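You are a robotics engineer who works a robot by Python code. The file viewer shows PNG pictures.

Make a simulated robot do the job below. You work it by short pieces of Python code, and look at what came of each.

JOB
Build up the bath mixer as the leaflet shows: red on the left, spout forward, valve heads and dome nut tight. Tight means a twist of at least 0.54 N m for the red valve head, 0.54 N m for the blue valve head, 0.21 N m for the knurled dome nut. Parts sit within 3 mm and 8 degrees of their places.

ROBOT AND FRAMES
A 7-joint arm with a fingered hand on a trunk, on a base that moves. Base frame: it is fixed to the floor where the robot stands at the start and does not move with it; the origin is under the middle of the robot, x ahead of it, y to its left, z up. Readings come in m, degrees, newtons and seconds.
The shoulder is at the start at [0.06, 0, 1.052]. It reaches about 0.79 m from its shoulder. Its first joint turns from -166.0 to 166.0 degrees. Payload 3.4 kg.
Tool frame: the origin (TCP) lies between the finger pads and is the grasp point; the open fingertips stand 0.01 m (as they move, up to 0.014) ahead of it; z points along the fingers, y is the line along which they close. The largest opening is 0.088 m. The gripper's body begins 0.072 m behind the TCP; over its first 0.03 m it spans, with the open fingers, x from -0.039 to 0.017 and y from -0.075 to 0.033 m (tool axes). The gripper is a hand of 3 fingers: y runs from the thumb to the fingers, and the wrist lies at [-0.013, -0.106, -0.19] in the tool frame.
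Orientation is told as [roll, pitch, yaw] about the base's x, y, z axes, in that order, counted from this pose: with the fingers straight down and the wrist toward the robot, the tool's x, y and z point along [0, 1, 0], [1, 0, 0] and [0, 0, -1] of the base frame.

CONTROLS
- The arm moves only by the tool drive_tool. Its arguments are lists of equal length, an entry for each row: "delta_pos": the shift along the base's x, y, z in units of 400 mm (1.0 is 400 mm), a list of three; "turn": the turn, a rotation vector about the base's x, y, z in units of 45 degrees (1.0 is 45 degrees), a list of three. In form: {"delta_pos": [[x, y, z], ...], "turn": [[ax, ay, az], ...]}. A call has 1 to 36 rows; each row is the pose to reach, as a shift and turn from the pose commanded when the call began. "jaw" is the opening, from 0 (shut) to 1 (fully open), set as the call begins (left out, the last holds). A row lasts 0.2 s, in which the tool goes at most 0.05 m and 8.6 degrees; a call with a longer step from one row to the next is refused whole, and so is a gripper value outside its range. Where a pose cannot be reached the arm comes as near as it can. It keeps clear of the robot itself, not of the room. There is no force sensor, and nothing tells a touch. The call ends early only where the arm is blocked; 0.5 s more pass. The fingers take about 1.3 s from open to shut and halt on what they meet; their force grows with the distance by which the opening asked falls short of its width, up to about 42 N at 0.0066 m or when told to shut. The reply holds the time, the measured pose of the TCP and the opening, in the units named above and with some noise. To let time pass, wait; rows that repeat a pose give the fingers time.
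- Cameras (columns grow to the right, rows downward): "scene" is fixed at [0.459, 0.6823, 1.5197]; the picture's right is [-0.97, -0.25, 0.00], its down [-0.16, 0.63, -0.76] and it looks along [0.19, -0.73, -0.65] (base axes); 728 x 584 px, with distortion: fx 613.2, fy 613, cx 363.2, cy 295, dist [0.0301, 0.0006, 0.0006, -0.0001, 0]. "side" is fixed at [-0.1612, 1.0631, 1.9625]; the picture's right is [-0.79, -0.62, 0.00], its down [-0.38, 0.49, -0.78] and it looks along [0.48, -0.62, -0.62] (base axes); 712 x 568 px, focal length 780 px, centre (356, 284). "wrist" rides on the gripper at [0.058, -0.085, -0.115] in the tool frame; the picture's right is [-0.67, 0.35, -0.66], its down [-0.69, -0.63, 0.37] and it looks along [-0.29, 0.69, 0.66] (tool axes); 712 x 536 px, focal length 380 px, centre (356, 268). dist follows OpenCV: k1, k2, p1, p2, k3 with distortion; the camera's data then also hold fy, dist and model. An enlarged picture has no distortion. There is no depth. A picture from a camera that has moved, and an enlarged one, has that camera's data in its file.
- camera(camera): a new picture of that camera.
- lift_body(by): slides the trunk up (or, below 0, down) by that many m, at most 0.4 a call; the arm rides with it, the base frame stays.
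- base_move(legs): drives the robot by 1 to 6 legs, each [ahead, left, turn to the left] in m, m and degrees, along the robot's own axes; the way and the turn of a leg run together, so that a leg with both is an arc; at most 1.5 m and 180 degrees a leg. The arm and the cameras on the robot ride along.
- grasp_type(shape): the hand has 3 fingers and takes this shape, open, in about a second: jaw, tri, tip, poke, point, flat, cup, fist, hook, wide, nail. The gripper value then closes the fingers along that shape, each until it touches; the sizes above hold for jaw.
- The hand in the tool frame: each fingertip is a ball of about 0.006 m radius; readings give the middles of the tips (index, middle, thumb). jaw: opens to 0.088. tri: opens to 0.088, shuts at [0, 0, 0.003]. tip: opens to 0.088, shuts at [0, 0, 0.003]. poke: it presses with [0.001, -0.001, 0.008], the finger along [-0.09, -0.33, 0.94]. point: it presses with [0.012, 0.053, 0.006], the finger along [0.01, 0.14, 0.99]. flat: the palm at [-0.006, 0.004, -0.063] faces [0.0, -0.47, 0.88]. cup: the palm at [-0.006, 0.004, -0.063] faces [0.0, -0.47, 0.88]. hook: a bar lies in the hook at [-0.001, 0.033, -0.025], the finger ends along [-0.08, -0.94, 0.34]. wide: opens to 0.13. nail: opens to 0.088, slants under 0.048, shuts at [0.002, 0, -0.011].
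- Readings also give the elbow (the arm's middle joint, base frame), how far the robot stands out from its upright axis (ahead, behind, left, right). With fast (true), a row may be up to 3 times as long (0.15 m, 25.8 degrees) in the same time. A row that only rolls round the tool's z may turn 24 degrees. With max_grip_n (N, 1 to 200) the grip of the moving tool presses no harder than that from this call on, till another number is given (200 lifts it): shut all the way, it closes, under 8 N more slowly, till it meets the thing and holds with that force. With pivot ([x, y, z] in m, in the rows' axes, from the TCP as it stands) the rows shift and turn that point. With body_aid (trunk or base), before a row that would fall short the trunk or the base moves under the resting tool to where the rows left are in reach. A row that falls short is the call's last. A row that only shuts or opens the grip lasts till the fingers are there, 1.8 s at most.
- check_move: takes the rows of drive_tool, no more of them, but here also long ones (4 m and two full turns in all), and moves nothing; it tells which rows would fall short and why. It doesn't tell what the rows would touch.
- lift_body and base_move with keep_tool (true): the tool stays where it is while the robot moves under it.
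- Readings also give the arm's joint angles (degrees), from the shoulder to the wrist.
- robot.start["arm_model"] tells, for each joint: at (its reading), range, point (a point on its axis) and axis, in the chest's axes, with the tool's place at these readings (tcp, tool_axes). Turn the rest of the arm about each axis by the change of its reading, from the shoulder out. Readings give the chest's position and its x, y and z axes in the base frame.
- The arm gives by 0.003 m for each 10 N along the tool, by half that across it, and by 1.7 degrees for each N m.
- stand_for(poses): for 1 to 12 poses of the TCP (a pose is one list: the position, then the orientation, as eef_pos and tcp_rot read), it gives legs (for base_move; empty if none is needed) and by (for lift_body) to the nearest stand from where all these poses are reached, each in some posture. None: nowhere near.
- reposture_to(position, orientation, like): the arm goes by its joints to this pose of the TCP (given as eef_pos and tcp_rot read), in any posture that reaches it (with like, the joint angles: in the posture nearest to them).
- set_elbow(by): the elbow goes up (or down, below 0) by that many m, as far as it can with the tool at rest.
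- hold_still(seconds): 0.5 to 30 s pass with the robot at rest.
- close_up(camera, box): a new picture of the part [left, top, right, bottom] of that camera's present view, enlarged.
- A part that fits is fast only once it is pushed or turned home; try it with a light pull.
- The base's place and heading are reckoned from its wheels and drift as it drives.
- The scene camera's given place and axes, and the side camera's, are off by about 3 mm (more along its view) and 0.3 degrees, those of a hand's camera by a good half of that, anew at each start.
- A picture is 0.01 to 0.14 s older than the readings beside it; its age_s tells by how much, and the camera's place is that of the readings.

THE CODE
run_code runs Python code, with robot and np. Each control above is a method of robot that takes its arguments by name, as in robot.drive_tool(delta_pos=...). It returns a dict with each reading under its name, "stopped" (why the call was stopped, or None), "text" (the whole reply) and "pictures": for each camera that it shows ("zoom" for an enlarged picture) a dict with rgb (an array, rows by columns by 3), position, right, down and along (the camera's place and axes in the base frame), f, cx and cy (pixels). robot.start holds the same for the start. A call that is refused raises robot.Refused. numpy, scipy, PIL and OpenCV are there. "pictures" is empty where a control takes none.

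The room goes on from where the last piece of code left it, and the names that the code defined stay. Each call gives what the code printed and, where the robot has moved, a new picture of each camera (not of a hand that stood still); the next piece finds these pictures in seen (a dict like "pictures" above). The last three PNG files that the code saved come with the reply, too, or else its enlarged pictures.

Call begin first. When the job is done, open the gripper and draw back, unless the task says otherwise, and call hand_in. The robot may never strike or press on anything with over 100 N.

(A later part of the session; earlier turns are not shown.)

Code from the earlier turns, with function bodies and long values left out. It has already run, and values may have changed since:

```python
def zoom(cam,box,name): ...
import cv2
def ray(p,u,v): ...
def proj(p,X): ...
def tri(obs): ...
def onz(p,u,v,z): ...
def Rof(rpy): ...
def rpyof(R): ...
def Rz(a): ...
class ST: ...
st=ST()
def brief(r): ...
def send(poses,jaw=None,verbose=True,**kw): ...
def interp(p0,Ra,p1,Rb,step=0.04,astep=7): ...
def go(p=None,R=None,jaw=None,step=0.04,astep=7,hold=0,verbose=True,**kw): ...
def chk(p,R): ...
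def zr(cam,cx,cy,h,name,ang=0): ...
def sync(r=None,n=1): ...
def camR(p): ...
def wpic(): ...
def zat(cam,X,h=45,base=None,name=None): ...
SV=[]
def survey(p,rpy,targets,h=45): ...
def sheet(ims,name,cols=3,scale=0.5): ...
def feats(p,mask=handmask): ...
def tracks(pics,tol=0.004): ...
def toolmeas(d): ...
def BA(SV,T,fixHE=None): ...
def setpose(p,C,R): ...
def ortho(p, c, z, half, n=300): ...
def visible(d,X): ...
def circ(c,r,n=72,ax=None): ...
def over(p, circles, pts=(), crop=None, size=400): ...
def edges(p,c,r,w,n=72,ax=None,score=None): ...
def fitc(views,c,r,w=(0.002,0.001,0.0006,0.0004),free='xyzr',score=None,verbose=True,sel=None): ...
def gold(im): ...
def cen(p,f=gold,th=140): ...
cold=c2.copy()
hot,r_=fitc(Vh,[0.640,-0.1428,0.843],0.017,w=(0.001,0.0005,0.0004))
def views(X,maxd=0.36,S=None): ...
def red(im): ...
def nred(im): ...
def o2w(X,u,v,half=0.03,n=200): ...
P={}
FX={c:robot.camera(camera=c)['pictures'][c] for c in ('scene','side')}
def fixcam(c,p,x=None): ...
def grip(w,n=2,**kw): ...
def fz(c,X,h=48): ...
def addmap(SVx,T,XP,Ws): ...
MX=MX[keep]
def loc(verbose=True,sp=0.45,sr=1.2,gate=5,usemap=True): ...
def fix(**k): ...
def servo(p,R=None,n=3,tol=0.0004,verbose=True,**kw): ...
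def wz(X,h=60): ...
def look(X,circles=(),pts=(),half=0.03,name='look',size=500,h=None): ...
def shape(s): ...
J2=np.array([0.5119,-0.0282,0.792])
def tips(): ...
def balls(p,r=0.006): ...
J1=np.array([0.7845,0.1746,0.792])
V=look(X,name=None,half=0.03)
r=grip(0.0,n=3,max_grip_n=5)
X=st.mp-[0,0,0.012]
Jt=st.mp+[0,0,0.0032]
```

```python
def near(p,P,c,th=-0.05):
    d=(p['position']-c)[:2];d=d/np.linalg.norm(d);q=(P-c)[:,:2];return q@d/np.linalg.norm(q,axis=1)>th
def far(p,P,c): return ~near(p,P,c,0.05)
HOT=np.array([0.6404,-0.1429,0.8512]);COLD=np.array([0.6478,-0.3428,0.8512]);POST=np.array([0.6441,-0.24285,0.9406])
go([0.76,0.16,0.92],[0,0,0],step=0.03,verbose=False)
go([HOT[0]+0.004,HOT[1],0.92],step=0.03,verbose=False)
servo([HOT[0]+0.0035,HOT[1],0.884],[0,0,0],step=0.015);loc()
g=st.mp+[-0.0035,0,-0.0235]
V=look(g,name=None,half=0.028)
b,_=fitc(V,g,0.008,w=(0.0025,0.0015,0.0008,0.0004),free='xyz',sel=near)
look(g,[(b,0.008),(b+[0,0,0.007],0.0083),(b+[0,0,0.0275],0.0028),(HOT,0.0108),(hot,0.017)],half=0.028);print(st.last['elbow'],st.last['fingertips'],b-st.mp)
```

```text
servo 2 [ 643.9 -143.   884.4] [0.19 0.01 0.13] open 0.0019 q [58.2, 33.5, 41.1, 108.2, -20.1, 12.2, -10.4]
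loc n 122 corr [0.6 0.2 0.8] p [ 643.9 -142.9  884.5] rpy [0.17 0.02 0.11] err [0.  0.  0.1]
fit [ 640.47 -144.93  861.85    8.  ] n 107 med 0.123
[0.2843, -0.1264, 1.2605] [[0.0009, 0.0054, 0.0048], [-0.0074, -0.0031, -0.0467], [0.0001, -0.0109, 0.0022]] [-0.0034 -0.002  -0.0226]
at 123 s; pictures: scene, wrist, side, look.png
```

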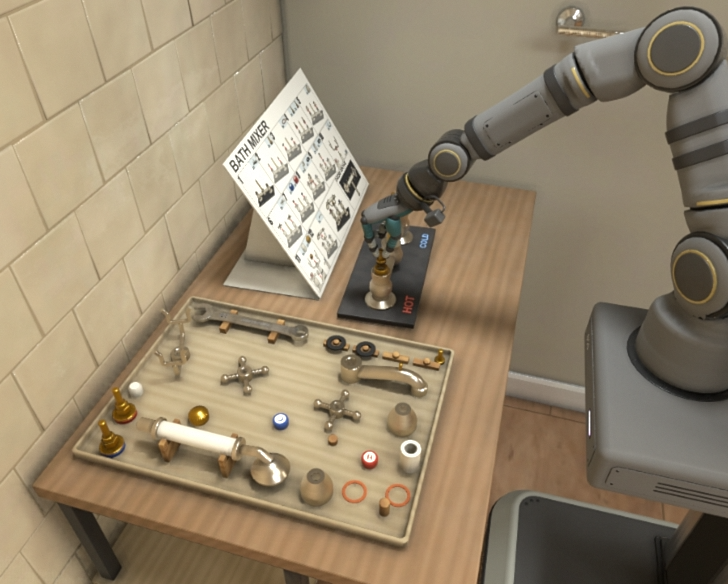

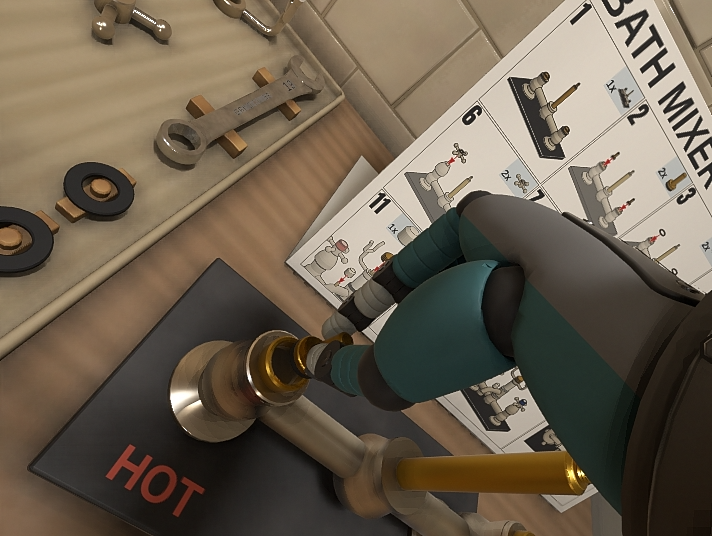

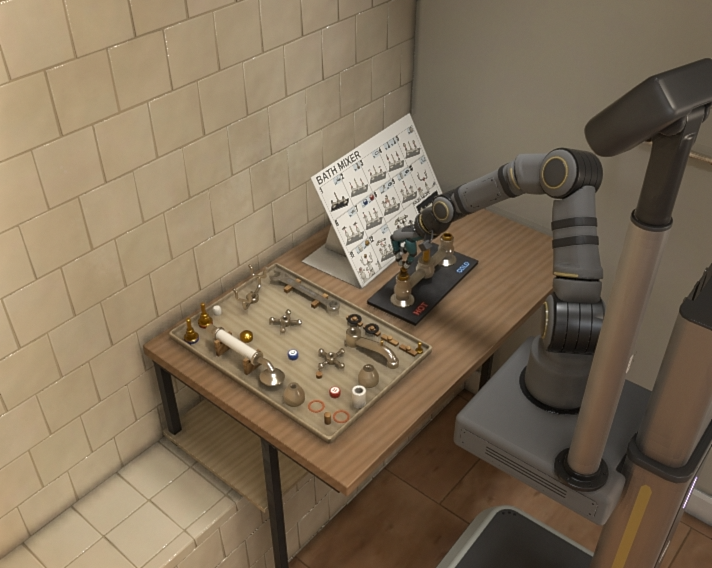

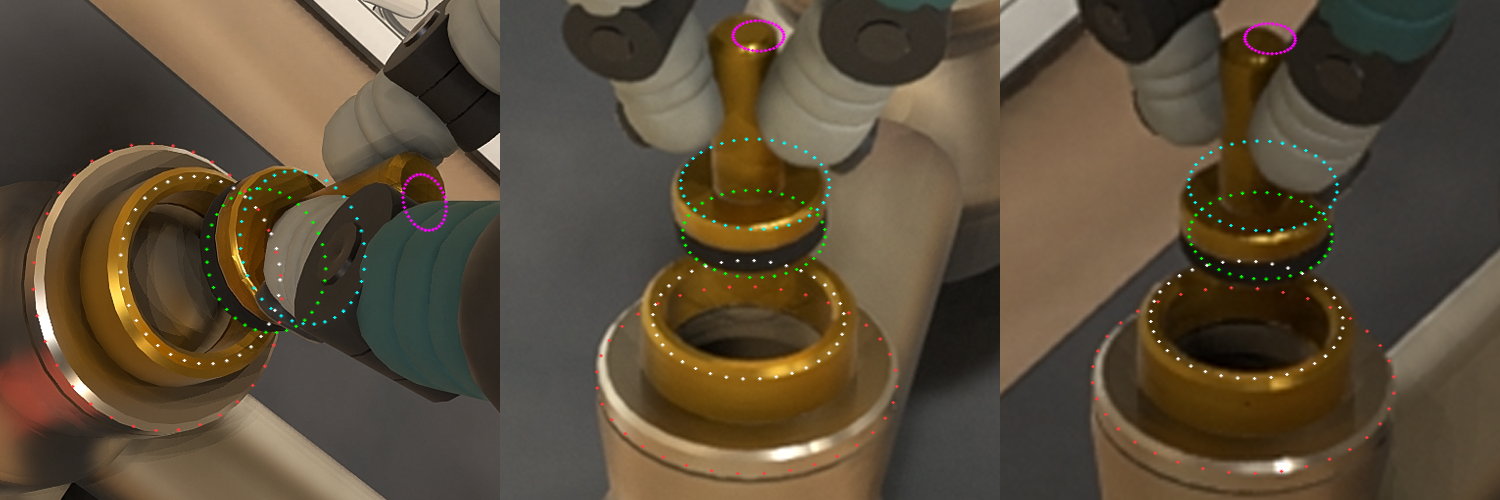

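```python
dj=b-st.mp
servo(HOT+[0,0,0.001]-dj,[0,0,0],step=0.005,tol=0.0003);g=st.mp+dj
V=look(g,name=None,half=0.02)
b,_=fitc(V,g,0.008,w=(0.0008,0.0004),free='xyz',sel=near)
look(g,[(b,0.008),(HOT-[0,0,0.001],0.0093)],half=0.02);print(b-st.mp)
```

```text
servo 2 [ 644.  -141.3  874.6] [-0.24 -0.09  0.1 ] open 0.0019 q [55.6, 33.9, 38.4, 108.7, -20.8, 10.1, -9.4]
fit [ 640.39 -143.37  852.58    8.  ] n 106 med 0.152
[-0.0036 -0.0021 -0.022 ]
at 125 s; pictures: scene, wrist, side, look.png
```

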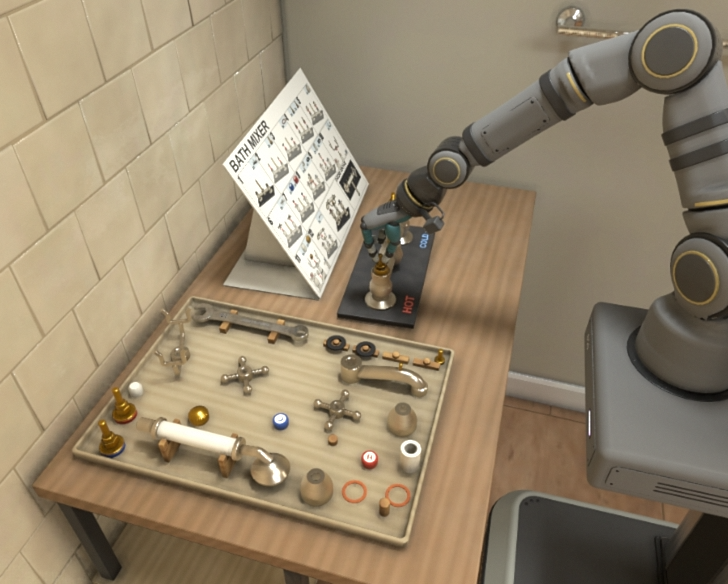

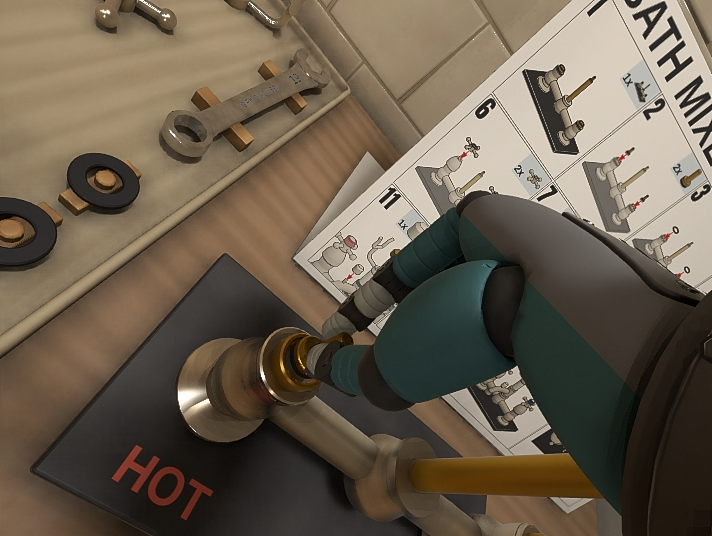

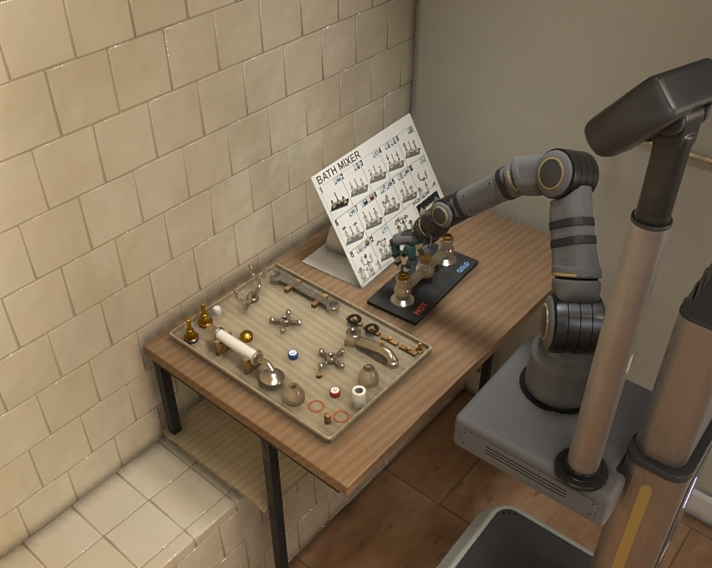

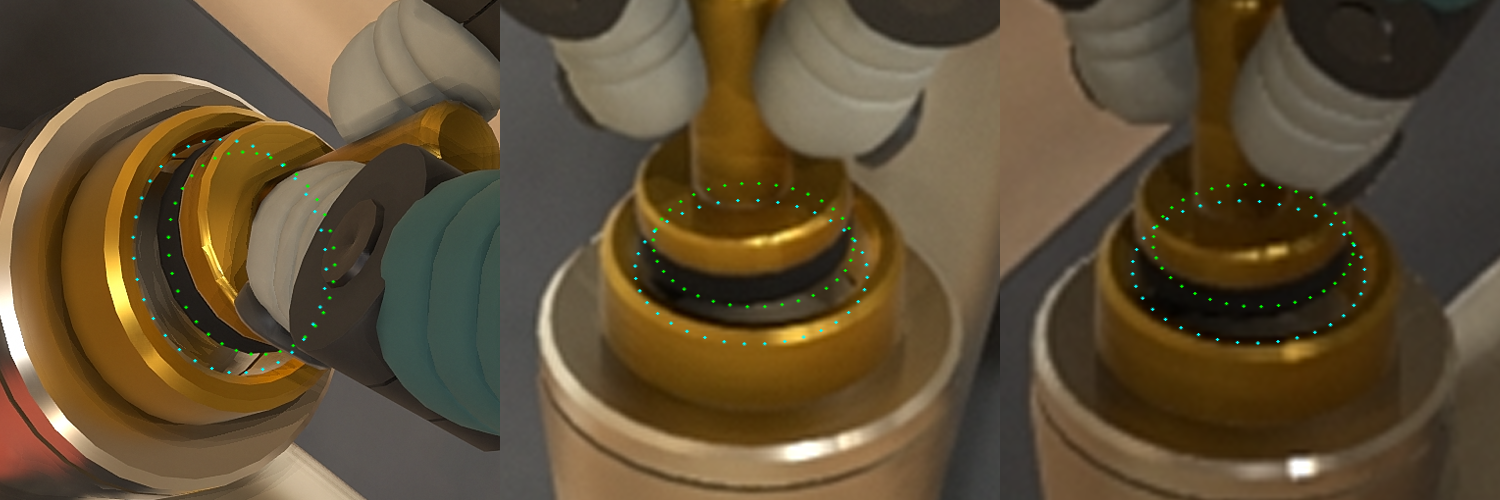

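```python
go(st.p+[-0.0007,0,-0.0095],step=0.002,hold=1);loc();g=st.mp+dj
look(HOT+[0,0,0.005],[(HOT-[0,0,0.001],0.0093)],half=0.024);print(st.last['fingertips'])
```

```text
t=125.9 pos=[ 0.6443 -0.1418  0.8664] rot=[-0.3 -0.1  0.2] open=0.0019 stop=None q=[54.6, 34.9, 37.0, 108.8, -21.3, 8.7, -9.2]
loc n 100 corr [ 0.2 -0.1 -0.4] p [ 643.7 -141.3  865.6] rpy [-0.27 -0.08  0.1 ] err [ 0.4 -0.   0.5]
[[0.0009, 0.0054, 0.0048], [-0.0074, -0.0031, -0.0467], [0.0001, -0.0109, 0.0022]]
at 126 s; pictures: scene, wrist, side, look.png
```

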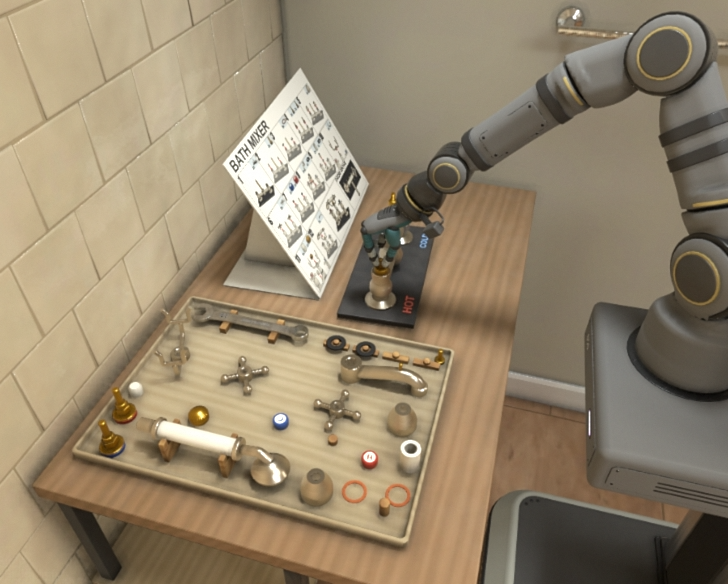

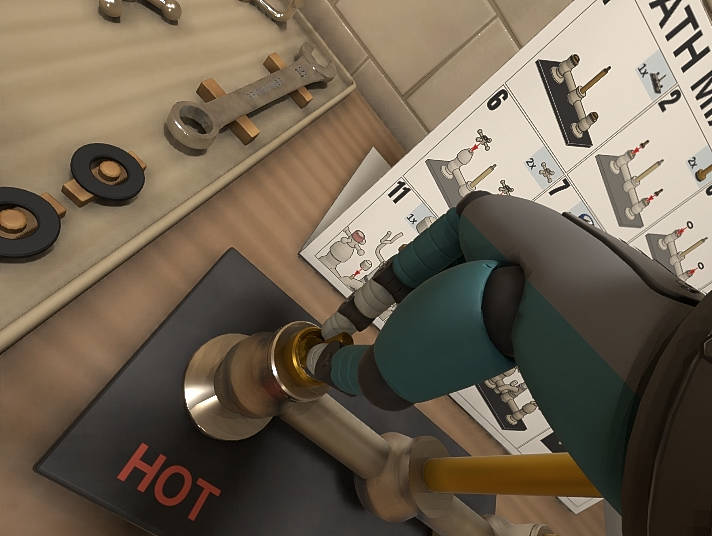

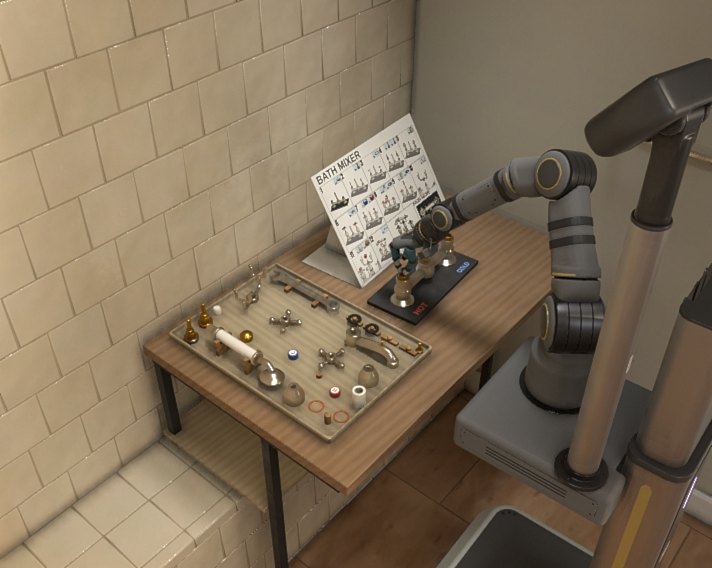

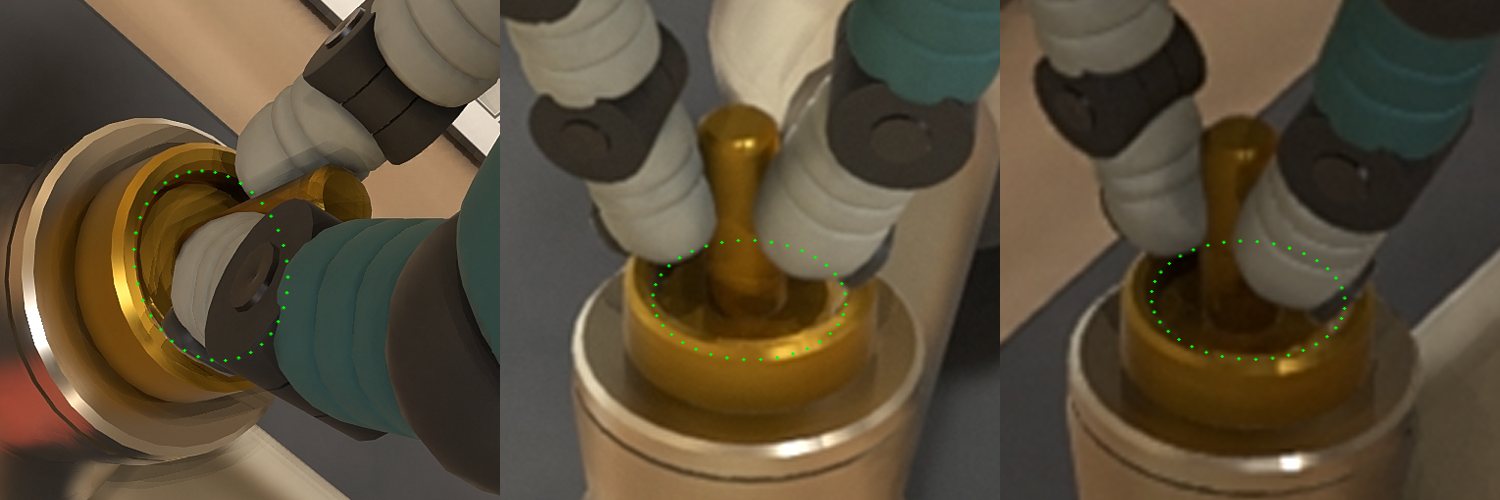

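```python
go(st.p+[0,0,-0.0015],hold=1,verbose=False);loc()
grip(0.024,n=3);go(st.p+[0,0,0.05],step=0.01,hold=1,verbose=False);fix()
g=np.array([HOT[0],HOT[1],0.8705]);V=look(g,name=None)
t,_=fitc(V,g,0.0028,w=(0.0015,0.0008,0.0004),free='xyz')
look(HOT+[0,0,0.008],[(t,0.0028),(HOT-[0,0,0.001],0.0093)],half=0.024)
```

```text
loc n 87 corr [-0.6 -0.4  0.3] p [ 643.2 -140.5  864.3] rpy [-0.29 -0.09  0.1 ] err [-0.1  0.8  0.6]
loc n 154 corr [ 0.1 -0.6 -0.6] p [ 642.3 -140.8  914.7] rpy [ 0.01 -0.01  0.03] err [-1.   0.5  1.1]
fit [ 639.68 -141.17  869.93    2.8 ] n 203 med 0.125
at 130 s; pictures: scene, wrist, side, look.png
```

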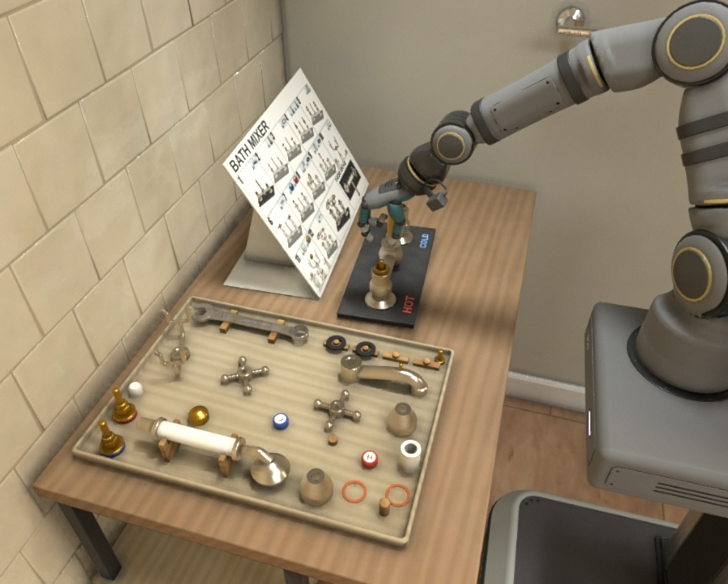

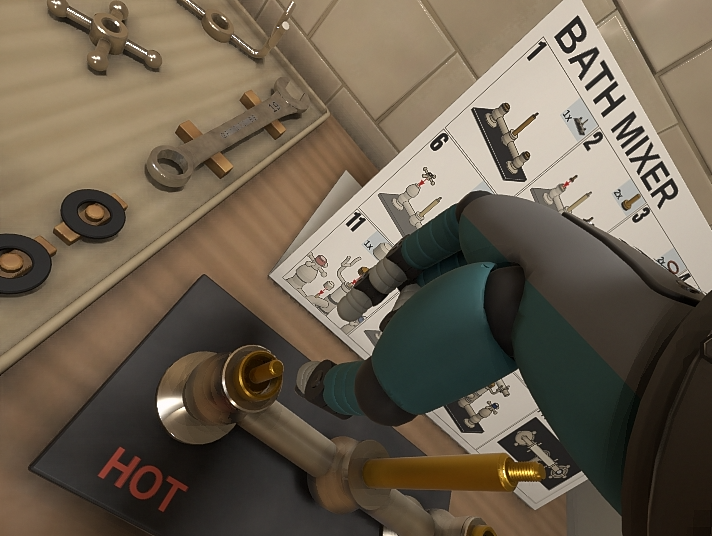

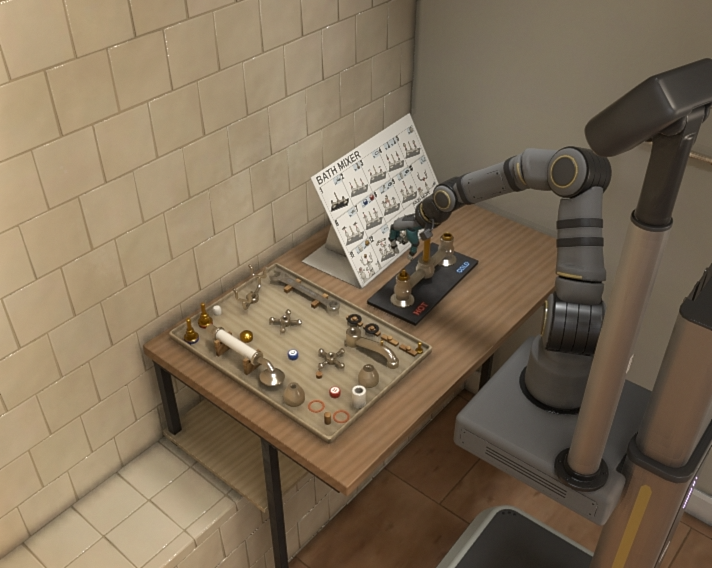

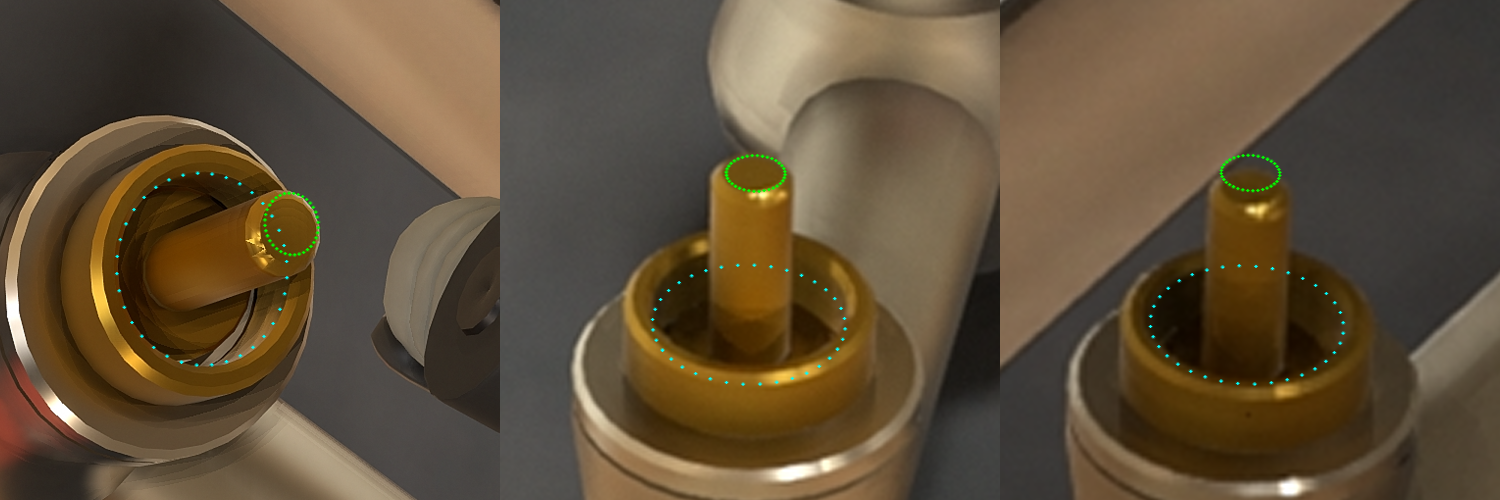

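```python
grip(0.021)
go([0.6,-0.1,0.92],verbose=False);go([J2[0]+0.002,J2[1],0.86],[0,0,0],verbose=False);print(st.last['elbow'],st.last['joint angles'])
servo([J2[0]+0.002,J2[1],0.805],[0,0,0],step=0.02,n=1)
servo([J2[0]+0.002,J2[1]-0.0003,0.790],[0,0,0],step=0.006,tol=0.0006)
X=J2-[0,0,0.003];V=look(X,name=None,half=0.03)
a,_=fitc(V[:1],J2,0.0028,w=(0.001,0.0005),free='xy');b,_=fitc(V[:1],J2-[0,0,0.0275],0.008,w=(0.001,0.0005),free='xy',sel=near)
sheet([over(p,balls(p)+[(J2,0.0028),(J2-[0,0,0.0275],0.008)],crop=(X,0.028),size=500) for p in V],'look',3,1);print(st.last['fingertips'])
```

```text
[0.2305, -0.036, 1.3062] [60.3, 8.3, 50.5, 146.7, -7.7, -8.4, -4.4]
servo 0 [514.7 -28.2 805.1] [0.17 0.01 0.16] open 0.0234 q [41.9, 22.8, 31.0, 145.3, 3.8, -21.0, -20.8]
servo 0 [514.  -28.  789.9] [ 0.13 -0.02  0.17] open 0.0234 q [40.3, 27.1, 28.9, 144.5, 4.0, -24.3, -22.5]
fit [512.3  -28.49 792.     2.8 ] n 72 med 0.171
fit [512.27 -28.22 764.5    8.  ] n 33 med 0.049
[[0.0007, 0.0175, 0.0034], [-0.0066, -0.0034, -0.0401], [0.0001, -0.0171, 0.0021]]
at 135 s; pictures: scene, wrist, side, look.png
```

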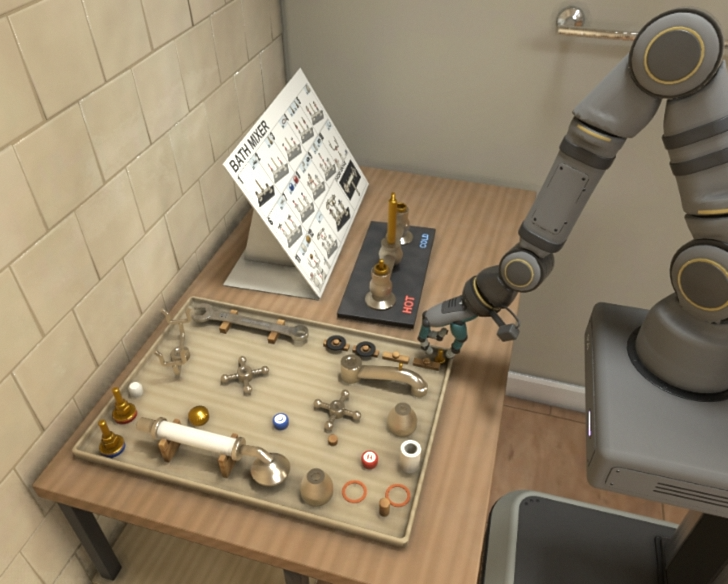

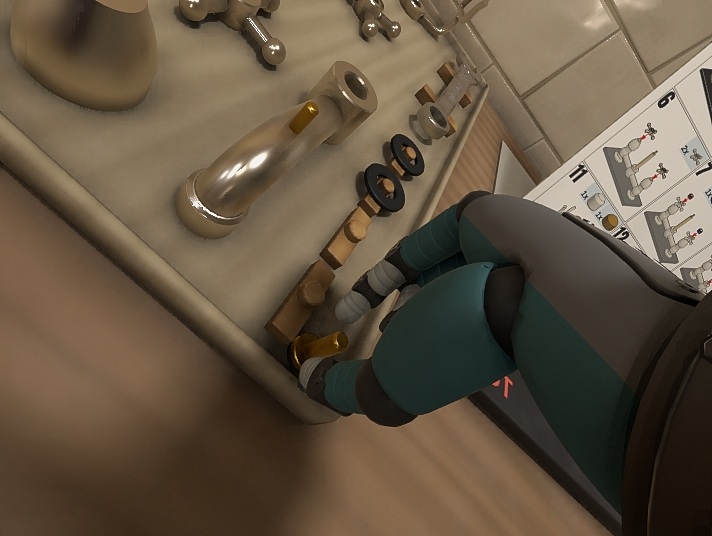

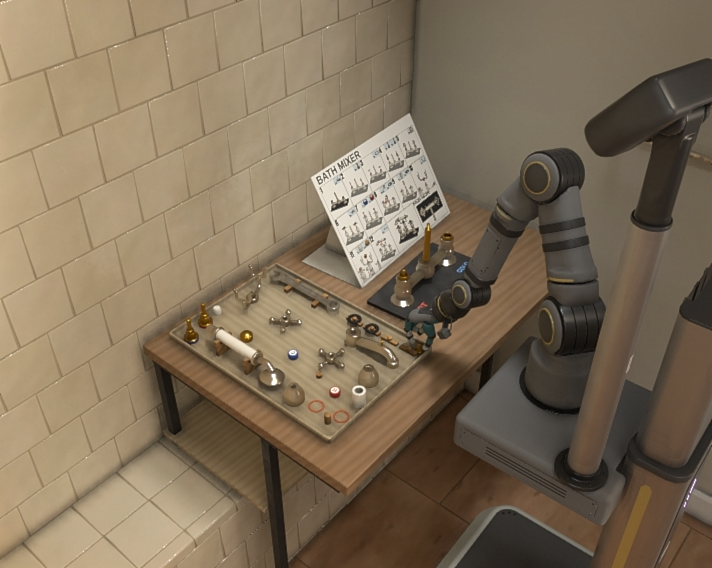

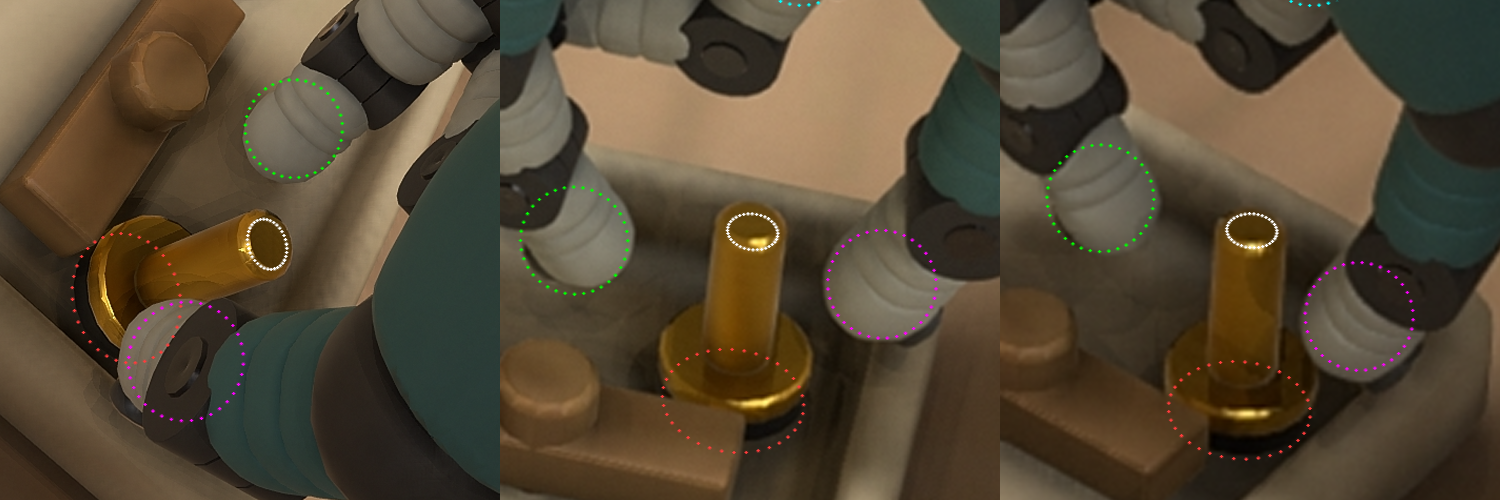

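```python
go(st.p+[0,-0.0008,0],hold=1,verbose=False)
r=grip(0.0,n=3,max_grip_n=5);print(r['opening'],r['fingertips'])
go(st.p+[0,0,0.03],step=0.006,hold=0,verbose=False);print(st.last['fingertips'],st.last['opening'])
if st.last['opening']>0.001:
    go([0.54,-0.06,0.90],step=0.03,verbose=False);go([0.55,-0.33,0.92],step=0.03,verbose=False);go([COLD[0]+0.003,COLD[1],0.91],step=0.03)
    servo([COLD[0]+0.003,COLD[1],0.882],[0,0,0],step=0.015,n=2)
    g=st.mp+[-0.003,0,-0.024]
    V=look(g,name=None,half=0.028)
    b,_=fitc(V,g,0.008,w=(0.0025,0.0015,0.0008,0.0004),free='xyz',sel=near)
    look(g,[(b,0.008),(b+[0,0,0.0275],0.0028),(COLD,0.0108),(cold,0.017)],half=0.028);print(st.last['elbow'],st.last['fingertips'],b-st.mp)
```

```text
0.0042 [[0.0009, 0.0071, 0.0042], [-0.0066, -0.0028, -0.0455], [-0.0001, -0.0102, 0.002]]
[[0.0009, 0.0071, 0.0042], [-0.0073, -0.0022, -0.047], [-0.0001, -0.0102, 0.002]] 0.0043
t=143.8 pos=[ 0.6547 -0.3414  0.9099] rot=[-0.2  0.   0.1] open=0.0046 stop=None q=[74.4, 61.9, 57.6, 67.7, -32.0, 41.3, -30.9]
servo 1 [ 650.8 -343.7  881.8] [-0.22 -0.01  0.07] open 0.0047 q [74.5, 64.1, 56.1, 69.1, -32.5, 37.9, -31.8]
fit [ 649.02 -342.92  859.94    8.  ] n 111 med 0.111
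[0.268, -0.2258, 1.1504] [[0.0009, 0.0071, 0.0042], [-0.0073, -0.0022, -0.047], [0.0014, -0.0088, 0.0014]] [-0.0018  0.0007 -0.0218]
at 146 s; pictures: scene, wrist, side, look.png
```

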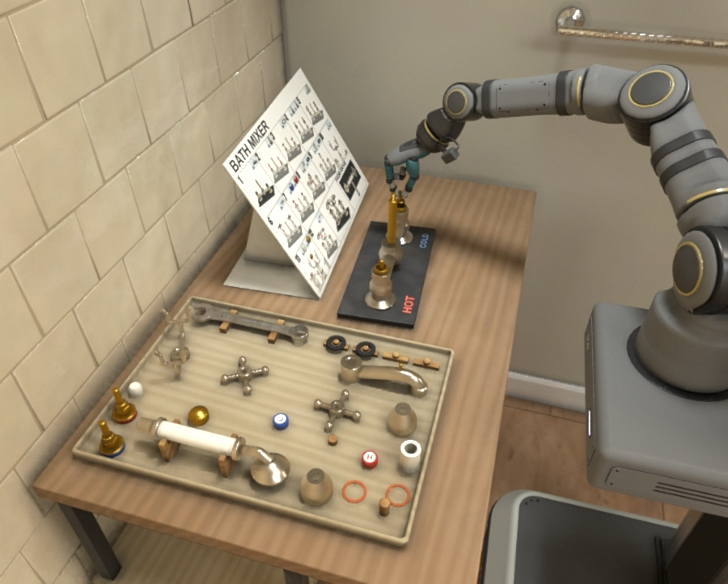

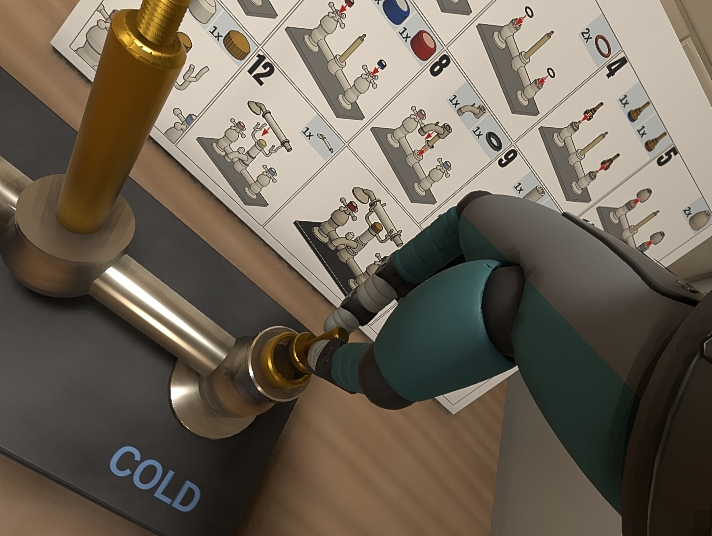

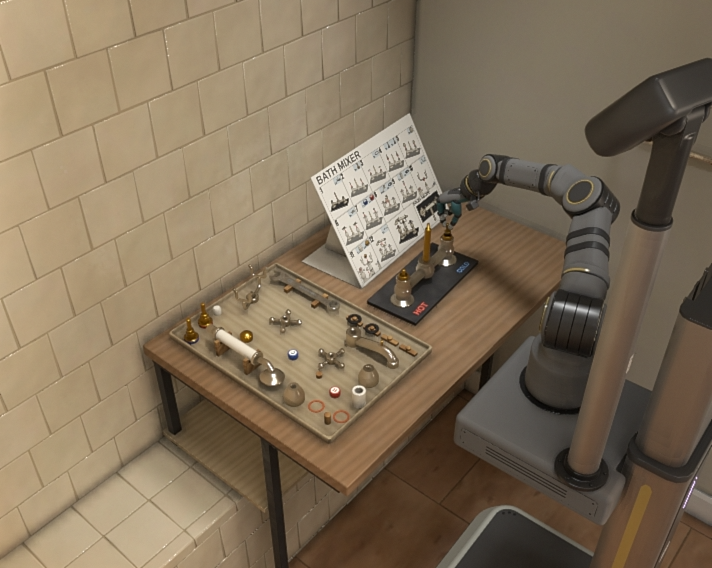

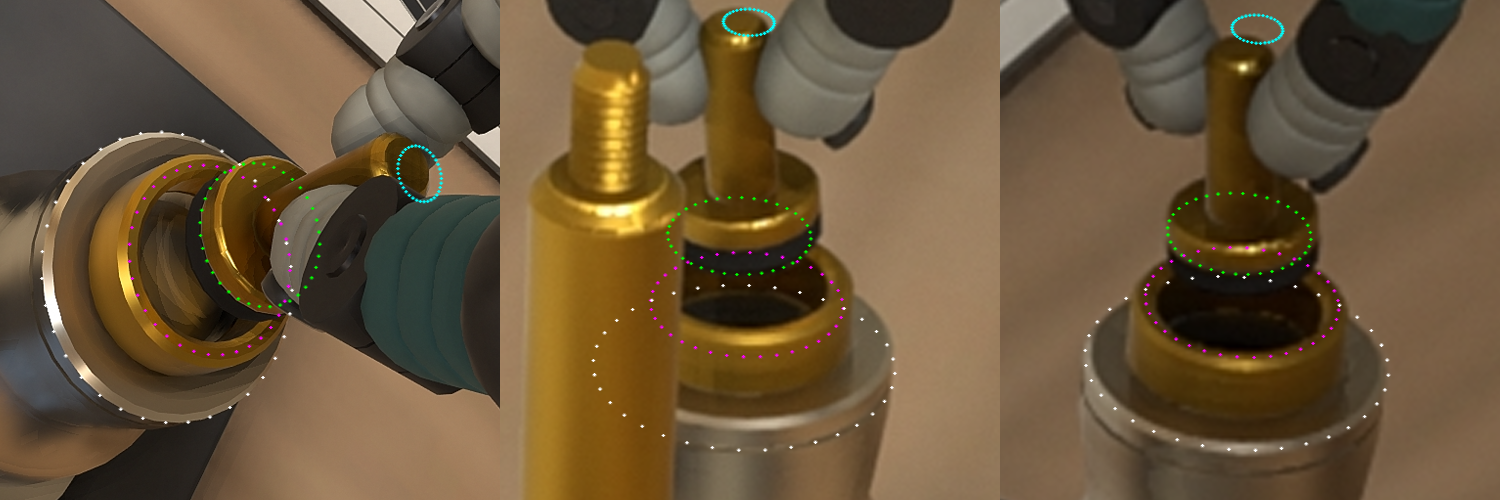

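```python
def dark(im): return -np.log(im.mean(2)+10)*60
b,_=fitc(V,st.mp+[-0.003,0,-0.024],0.008,w=(0.0025,0.0015,0.0008,0.0004),free='xyz',sel=near,score=dark);dj=b-st.mp;print(dj)
i1=[over(p,[(b,0.008)],crop=(b,0.02),size=400) for p in V]
servo(COLD+[0,0,0.0012]-dj,[0,0,0],step=0.005,tol=0.0004);g=st.mp+dj
V=look(g,name=None,half=0.02)
sheet(i1+[over(p,[(g,0.008),(COLD-[0,0,0.001],0.0093)],crop=(g,0.02),size=400) for p in V],'look',3,1)
```

```text
fit [ 647.9  -342.52  858.29    8.  ] n 73 med 0.108
[-0.0029  0.0011 -0.0235]
servo 2 [ 651.1 -343.4  875.9] [0.22 0.05 0.06] open 0.0047 q [74.2, 65.0, 55.9, 68.4, -32.3, 38.0, -32.2]
at 148 s; pictures: scene, wrist, side, look.png
```

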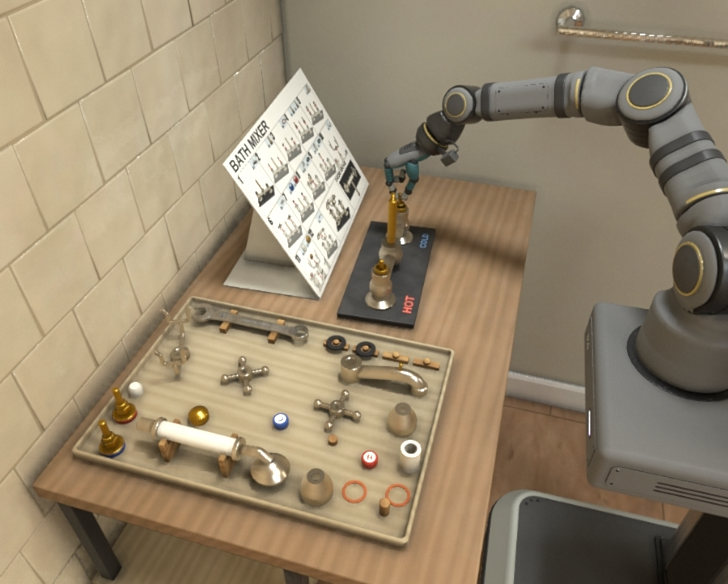

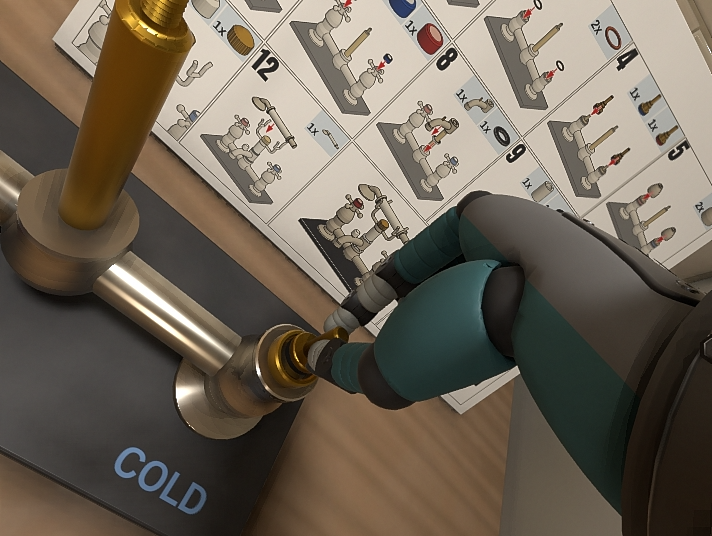

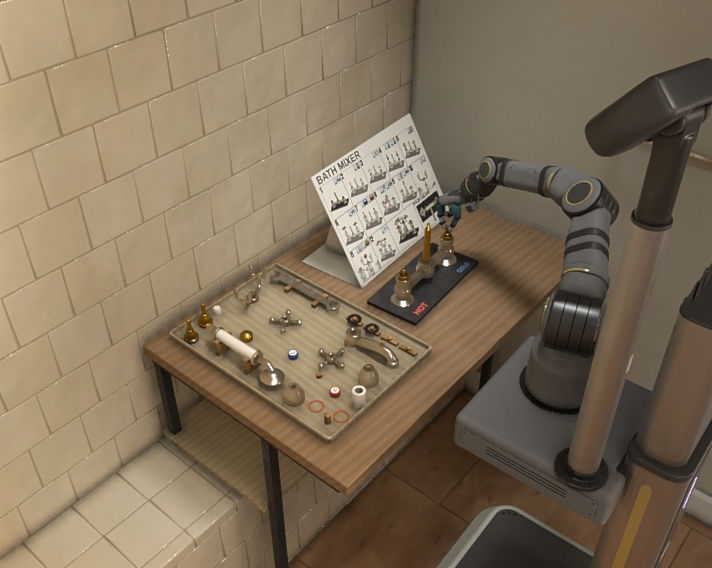

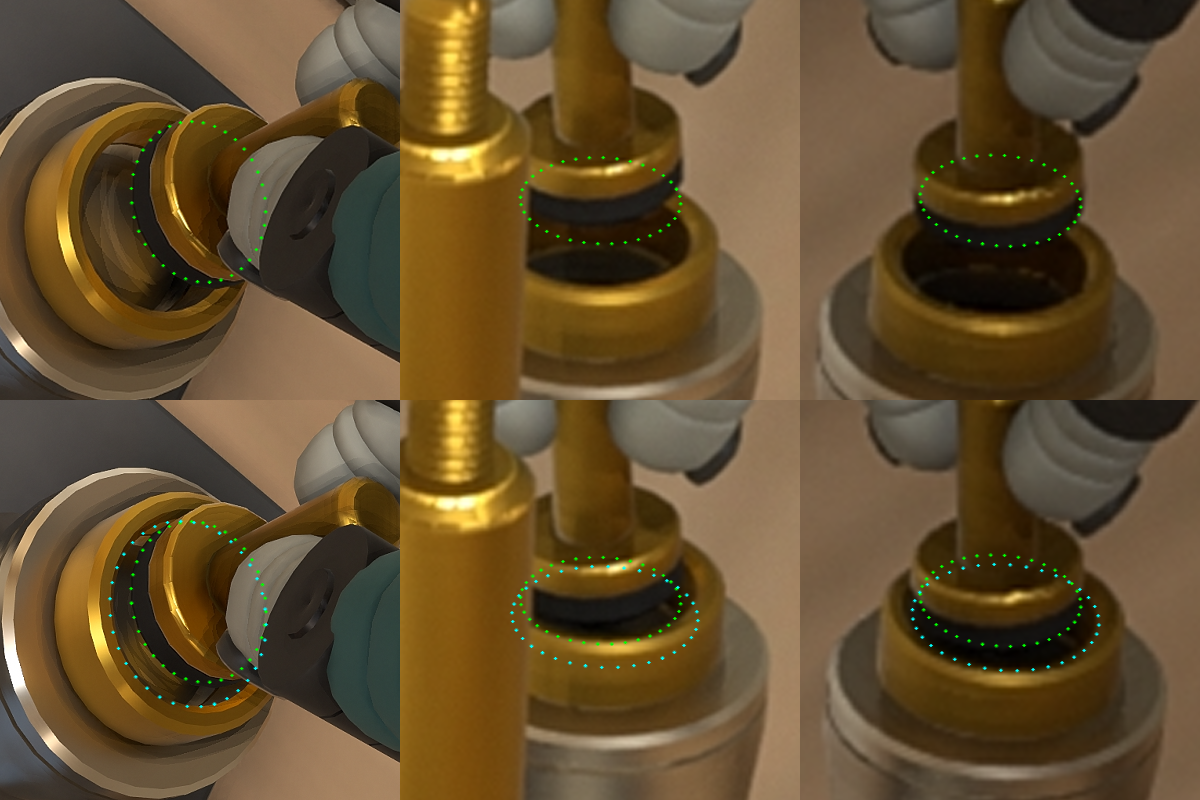

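```python
Lf=MX[(MX[:,0]>0.74)&(MX[:,0]<0.9)&(MX[:,2]>0.79)&(MX[:,1]<-0.13)]
for it in range(5):
    c0=Lf.mean(0);n0=np.linalg.svd(Lf-c0)[2][2];e=(Lf-c0)@n0;Lf=Lf[abs(e)<max(0.0005,2*e.std())]
print(c0,n0,e.std(),len(Lf))
e1=np.cross(n0,[0,0,1]);e1/=np.linalg.norm(e1);e2=np.cross(n0,e1)
Pl=MX[(abs(MX[:,0]-0.595)<0.02)&(abs(MX[:,2]-0.774)<0.003)];zpl=np.median(Pl[:,2]);print(zpl,Pl[:,2].std())
def patch(p,X,a,b,half,n):
    g=(np.arange(n)-(n-1)/2)*2*half/n;A,B=np.meshgrid(g,g)
    uv=proj(p,X+A.reshape(-1,1)*a+B.reshape(-1,1)*b).reshape(n,n,2).astype(np.float32)
    return cv2.GaussianBlur(cv2.remap(cv2.cvtColor(p['rgb'],cv2.COLOR_RGB2GRAY).astype(np.float32),uv[...,0],uv[...,1],cv2.INTER_CUBIC),(0,0),2)
def match(pw,pf,X,a,b,half=0.016,mar=0.008):
    A=patch(pw,X,a,b,half,int(half*2/0.0002));B=patch(pf,X,a,b,half+mar,int(round((half+mar)*2/0.0002)))
    m=cv2.matchTemplate(B,A,cv2.TM_CCOEFF_NORMED);_,s,_,(i,j)=cv2.minMaxLoc(m);c=(m.shape[0]-1)/2
    return X+(i-c)*0.0002*a+(j-c)*0.0002*b,s
ex,ey=np.eye(3)[:2]
PT=[(np.array([0.596,-0.146,zpl]),ex,ey),(np.array([0.598,-0.343,zpl]),ex,ey)]+[(c0+e1*a+e2*b,e1,e2) for a in(-0.09,-0.03,0.03) for b in(-0.06,0,0.06)]
PT+=[(P['rcap'][0],ex,ey),(P['bcap'][0],ex,ey)]
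OB={}
for c in FX:
    OB[c]=[]
    for k,(X,a,b) in enumerate(PT):
        pf=fz(c,X);hf=0.016 if k<len(PT)-2 else 0.006
        R_=[match(pw,pf,X,a,b,hf) for pw in views(X,0.4,[d for d in SV if all(visible(d,X+s*a*0.02+t*b*0.02) for s in(-1,1) for t in(-1,1))])[:4]]
        R_=[x for x,s in R_ if s>0.75]
        if R_:
            Y=np.median(R_,0);OB[c].append((pf,X,proj(pf,Y)));print(c,k,np.round(X,3),len(R_),np.round(proj(pf,Y)-proj(pf,X),1))
```

```text
[ 0.8242 -0.2685  0.8825] [ 0.8665  0.0237 -0.4987] 0.00035307605447039675 1380
0.7740881382909965 0.0007306656953782469
scene 0 [ 0.596 -0.146  0.774] 1 [ 0.7 -4.4]
scene 1 [ 0.598 -0.343  0.774] 3 [-0.8 -7.1]
scene 2 [ 0.852 -0.178  0.935] 2 [-1.3 -6. ]
scene 3 [ 0.822 -0.179  0.883] 4 [-0.9 -6. ]
scene 4 [ 0.792 -0.179  0.831] 4 [-0.5 -6. ]
scene 5 [ 0.853 -0.238  0.935] 4 [-1.4 -6.6]
scene 6 [ 0.823 -0.239  0.883] 4 [-1.2 -6.8]
scene 7 [ 0.793 -0.239  0.831] 4 [-1.  -7.1]
scene 8 [ 0.855 -0.298  0.935] 4 [-1.9 -7.7]
scene 9 [ 0.825 -0.298  0.883] 4 [-1.5 -7.6]
scene 10 [ 0.795 -0.299  0.831] 3 [-1.3 -7.2]
scene 11 [0.577 0.188 0.778] 4 [ 0.2 -0.7]
scene 12 [0.722 0.158 0.777] 4 [ 2.5 -3.6]
side 0 [ 0.596 -0.146  0.774] 1 [0.7 1.1]
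side 1 [ 0.598 -0.343  0.774] 3 [-0.2  1.2]
side 2 [ 0.852 -0.178  0.935] 2 [-0.7  1.1]
side 3 [ 0.822 -0.179  0.883] 4 [-0.2  1.3]
side 4 [ 0.792 -0.179  0.831] 4 [-0.2  1.3]
side 5 [ 0.853 -0.238  0.935] 4 [-0.9  1.2]
side 6 [ 0.823 -0.239  0.883] 4 [-0.5  1.5]
side 7 [ 0.793 -0.239  0.831] 4 [-0.4  1.5]
side 8 [ 0.855 -0.298  0.935] 4 [-1.2  1.4]
side 9 [ 0.825 -0.298  0.883] 4 [-0.8  1.4]
side 10 [ 0.795 -0.299  0.831] 3 [-0.7  1.7]
side 11 [0.577 0.188 0.778] 4 [-0.  -0.3]
side 12 [0.722 0.158 0.777] 4 [ 1.3 -0.8]
at 148 s; pictures: 391_zoom.png, 392_zoom.png, 393_zoom.png
```

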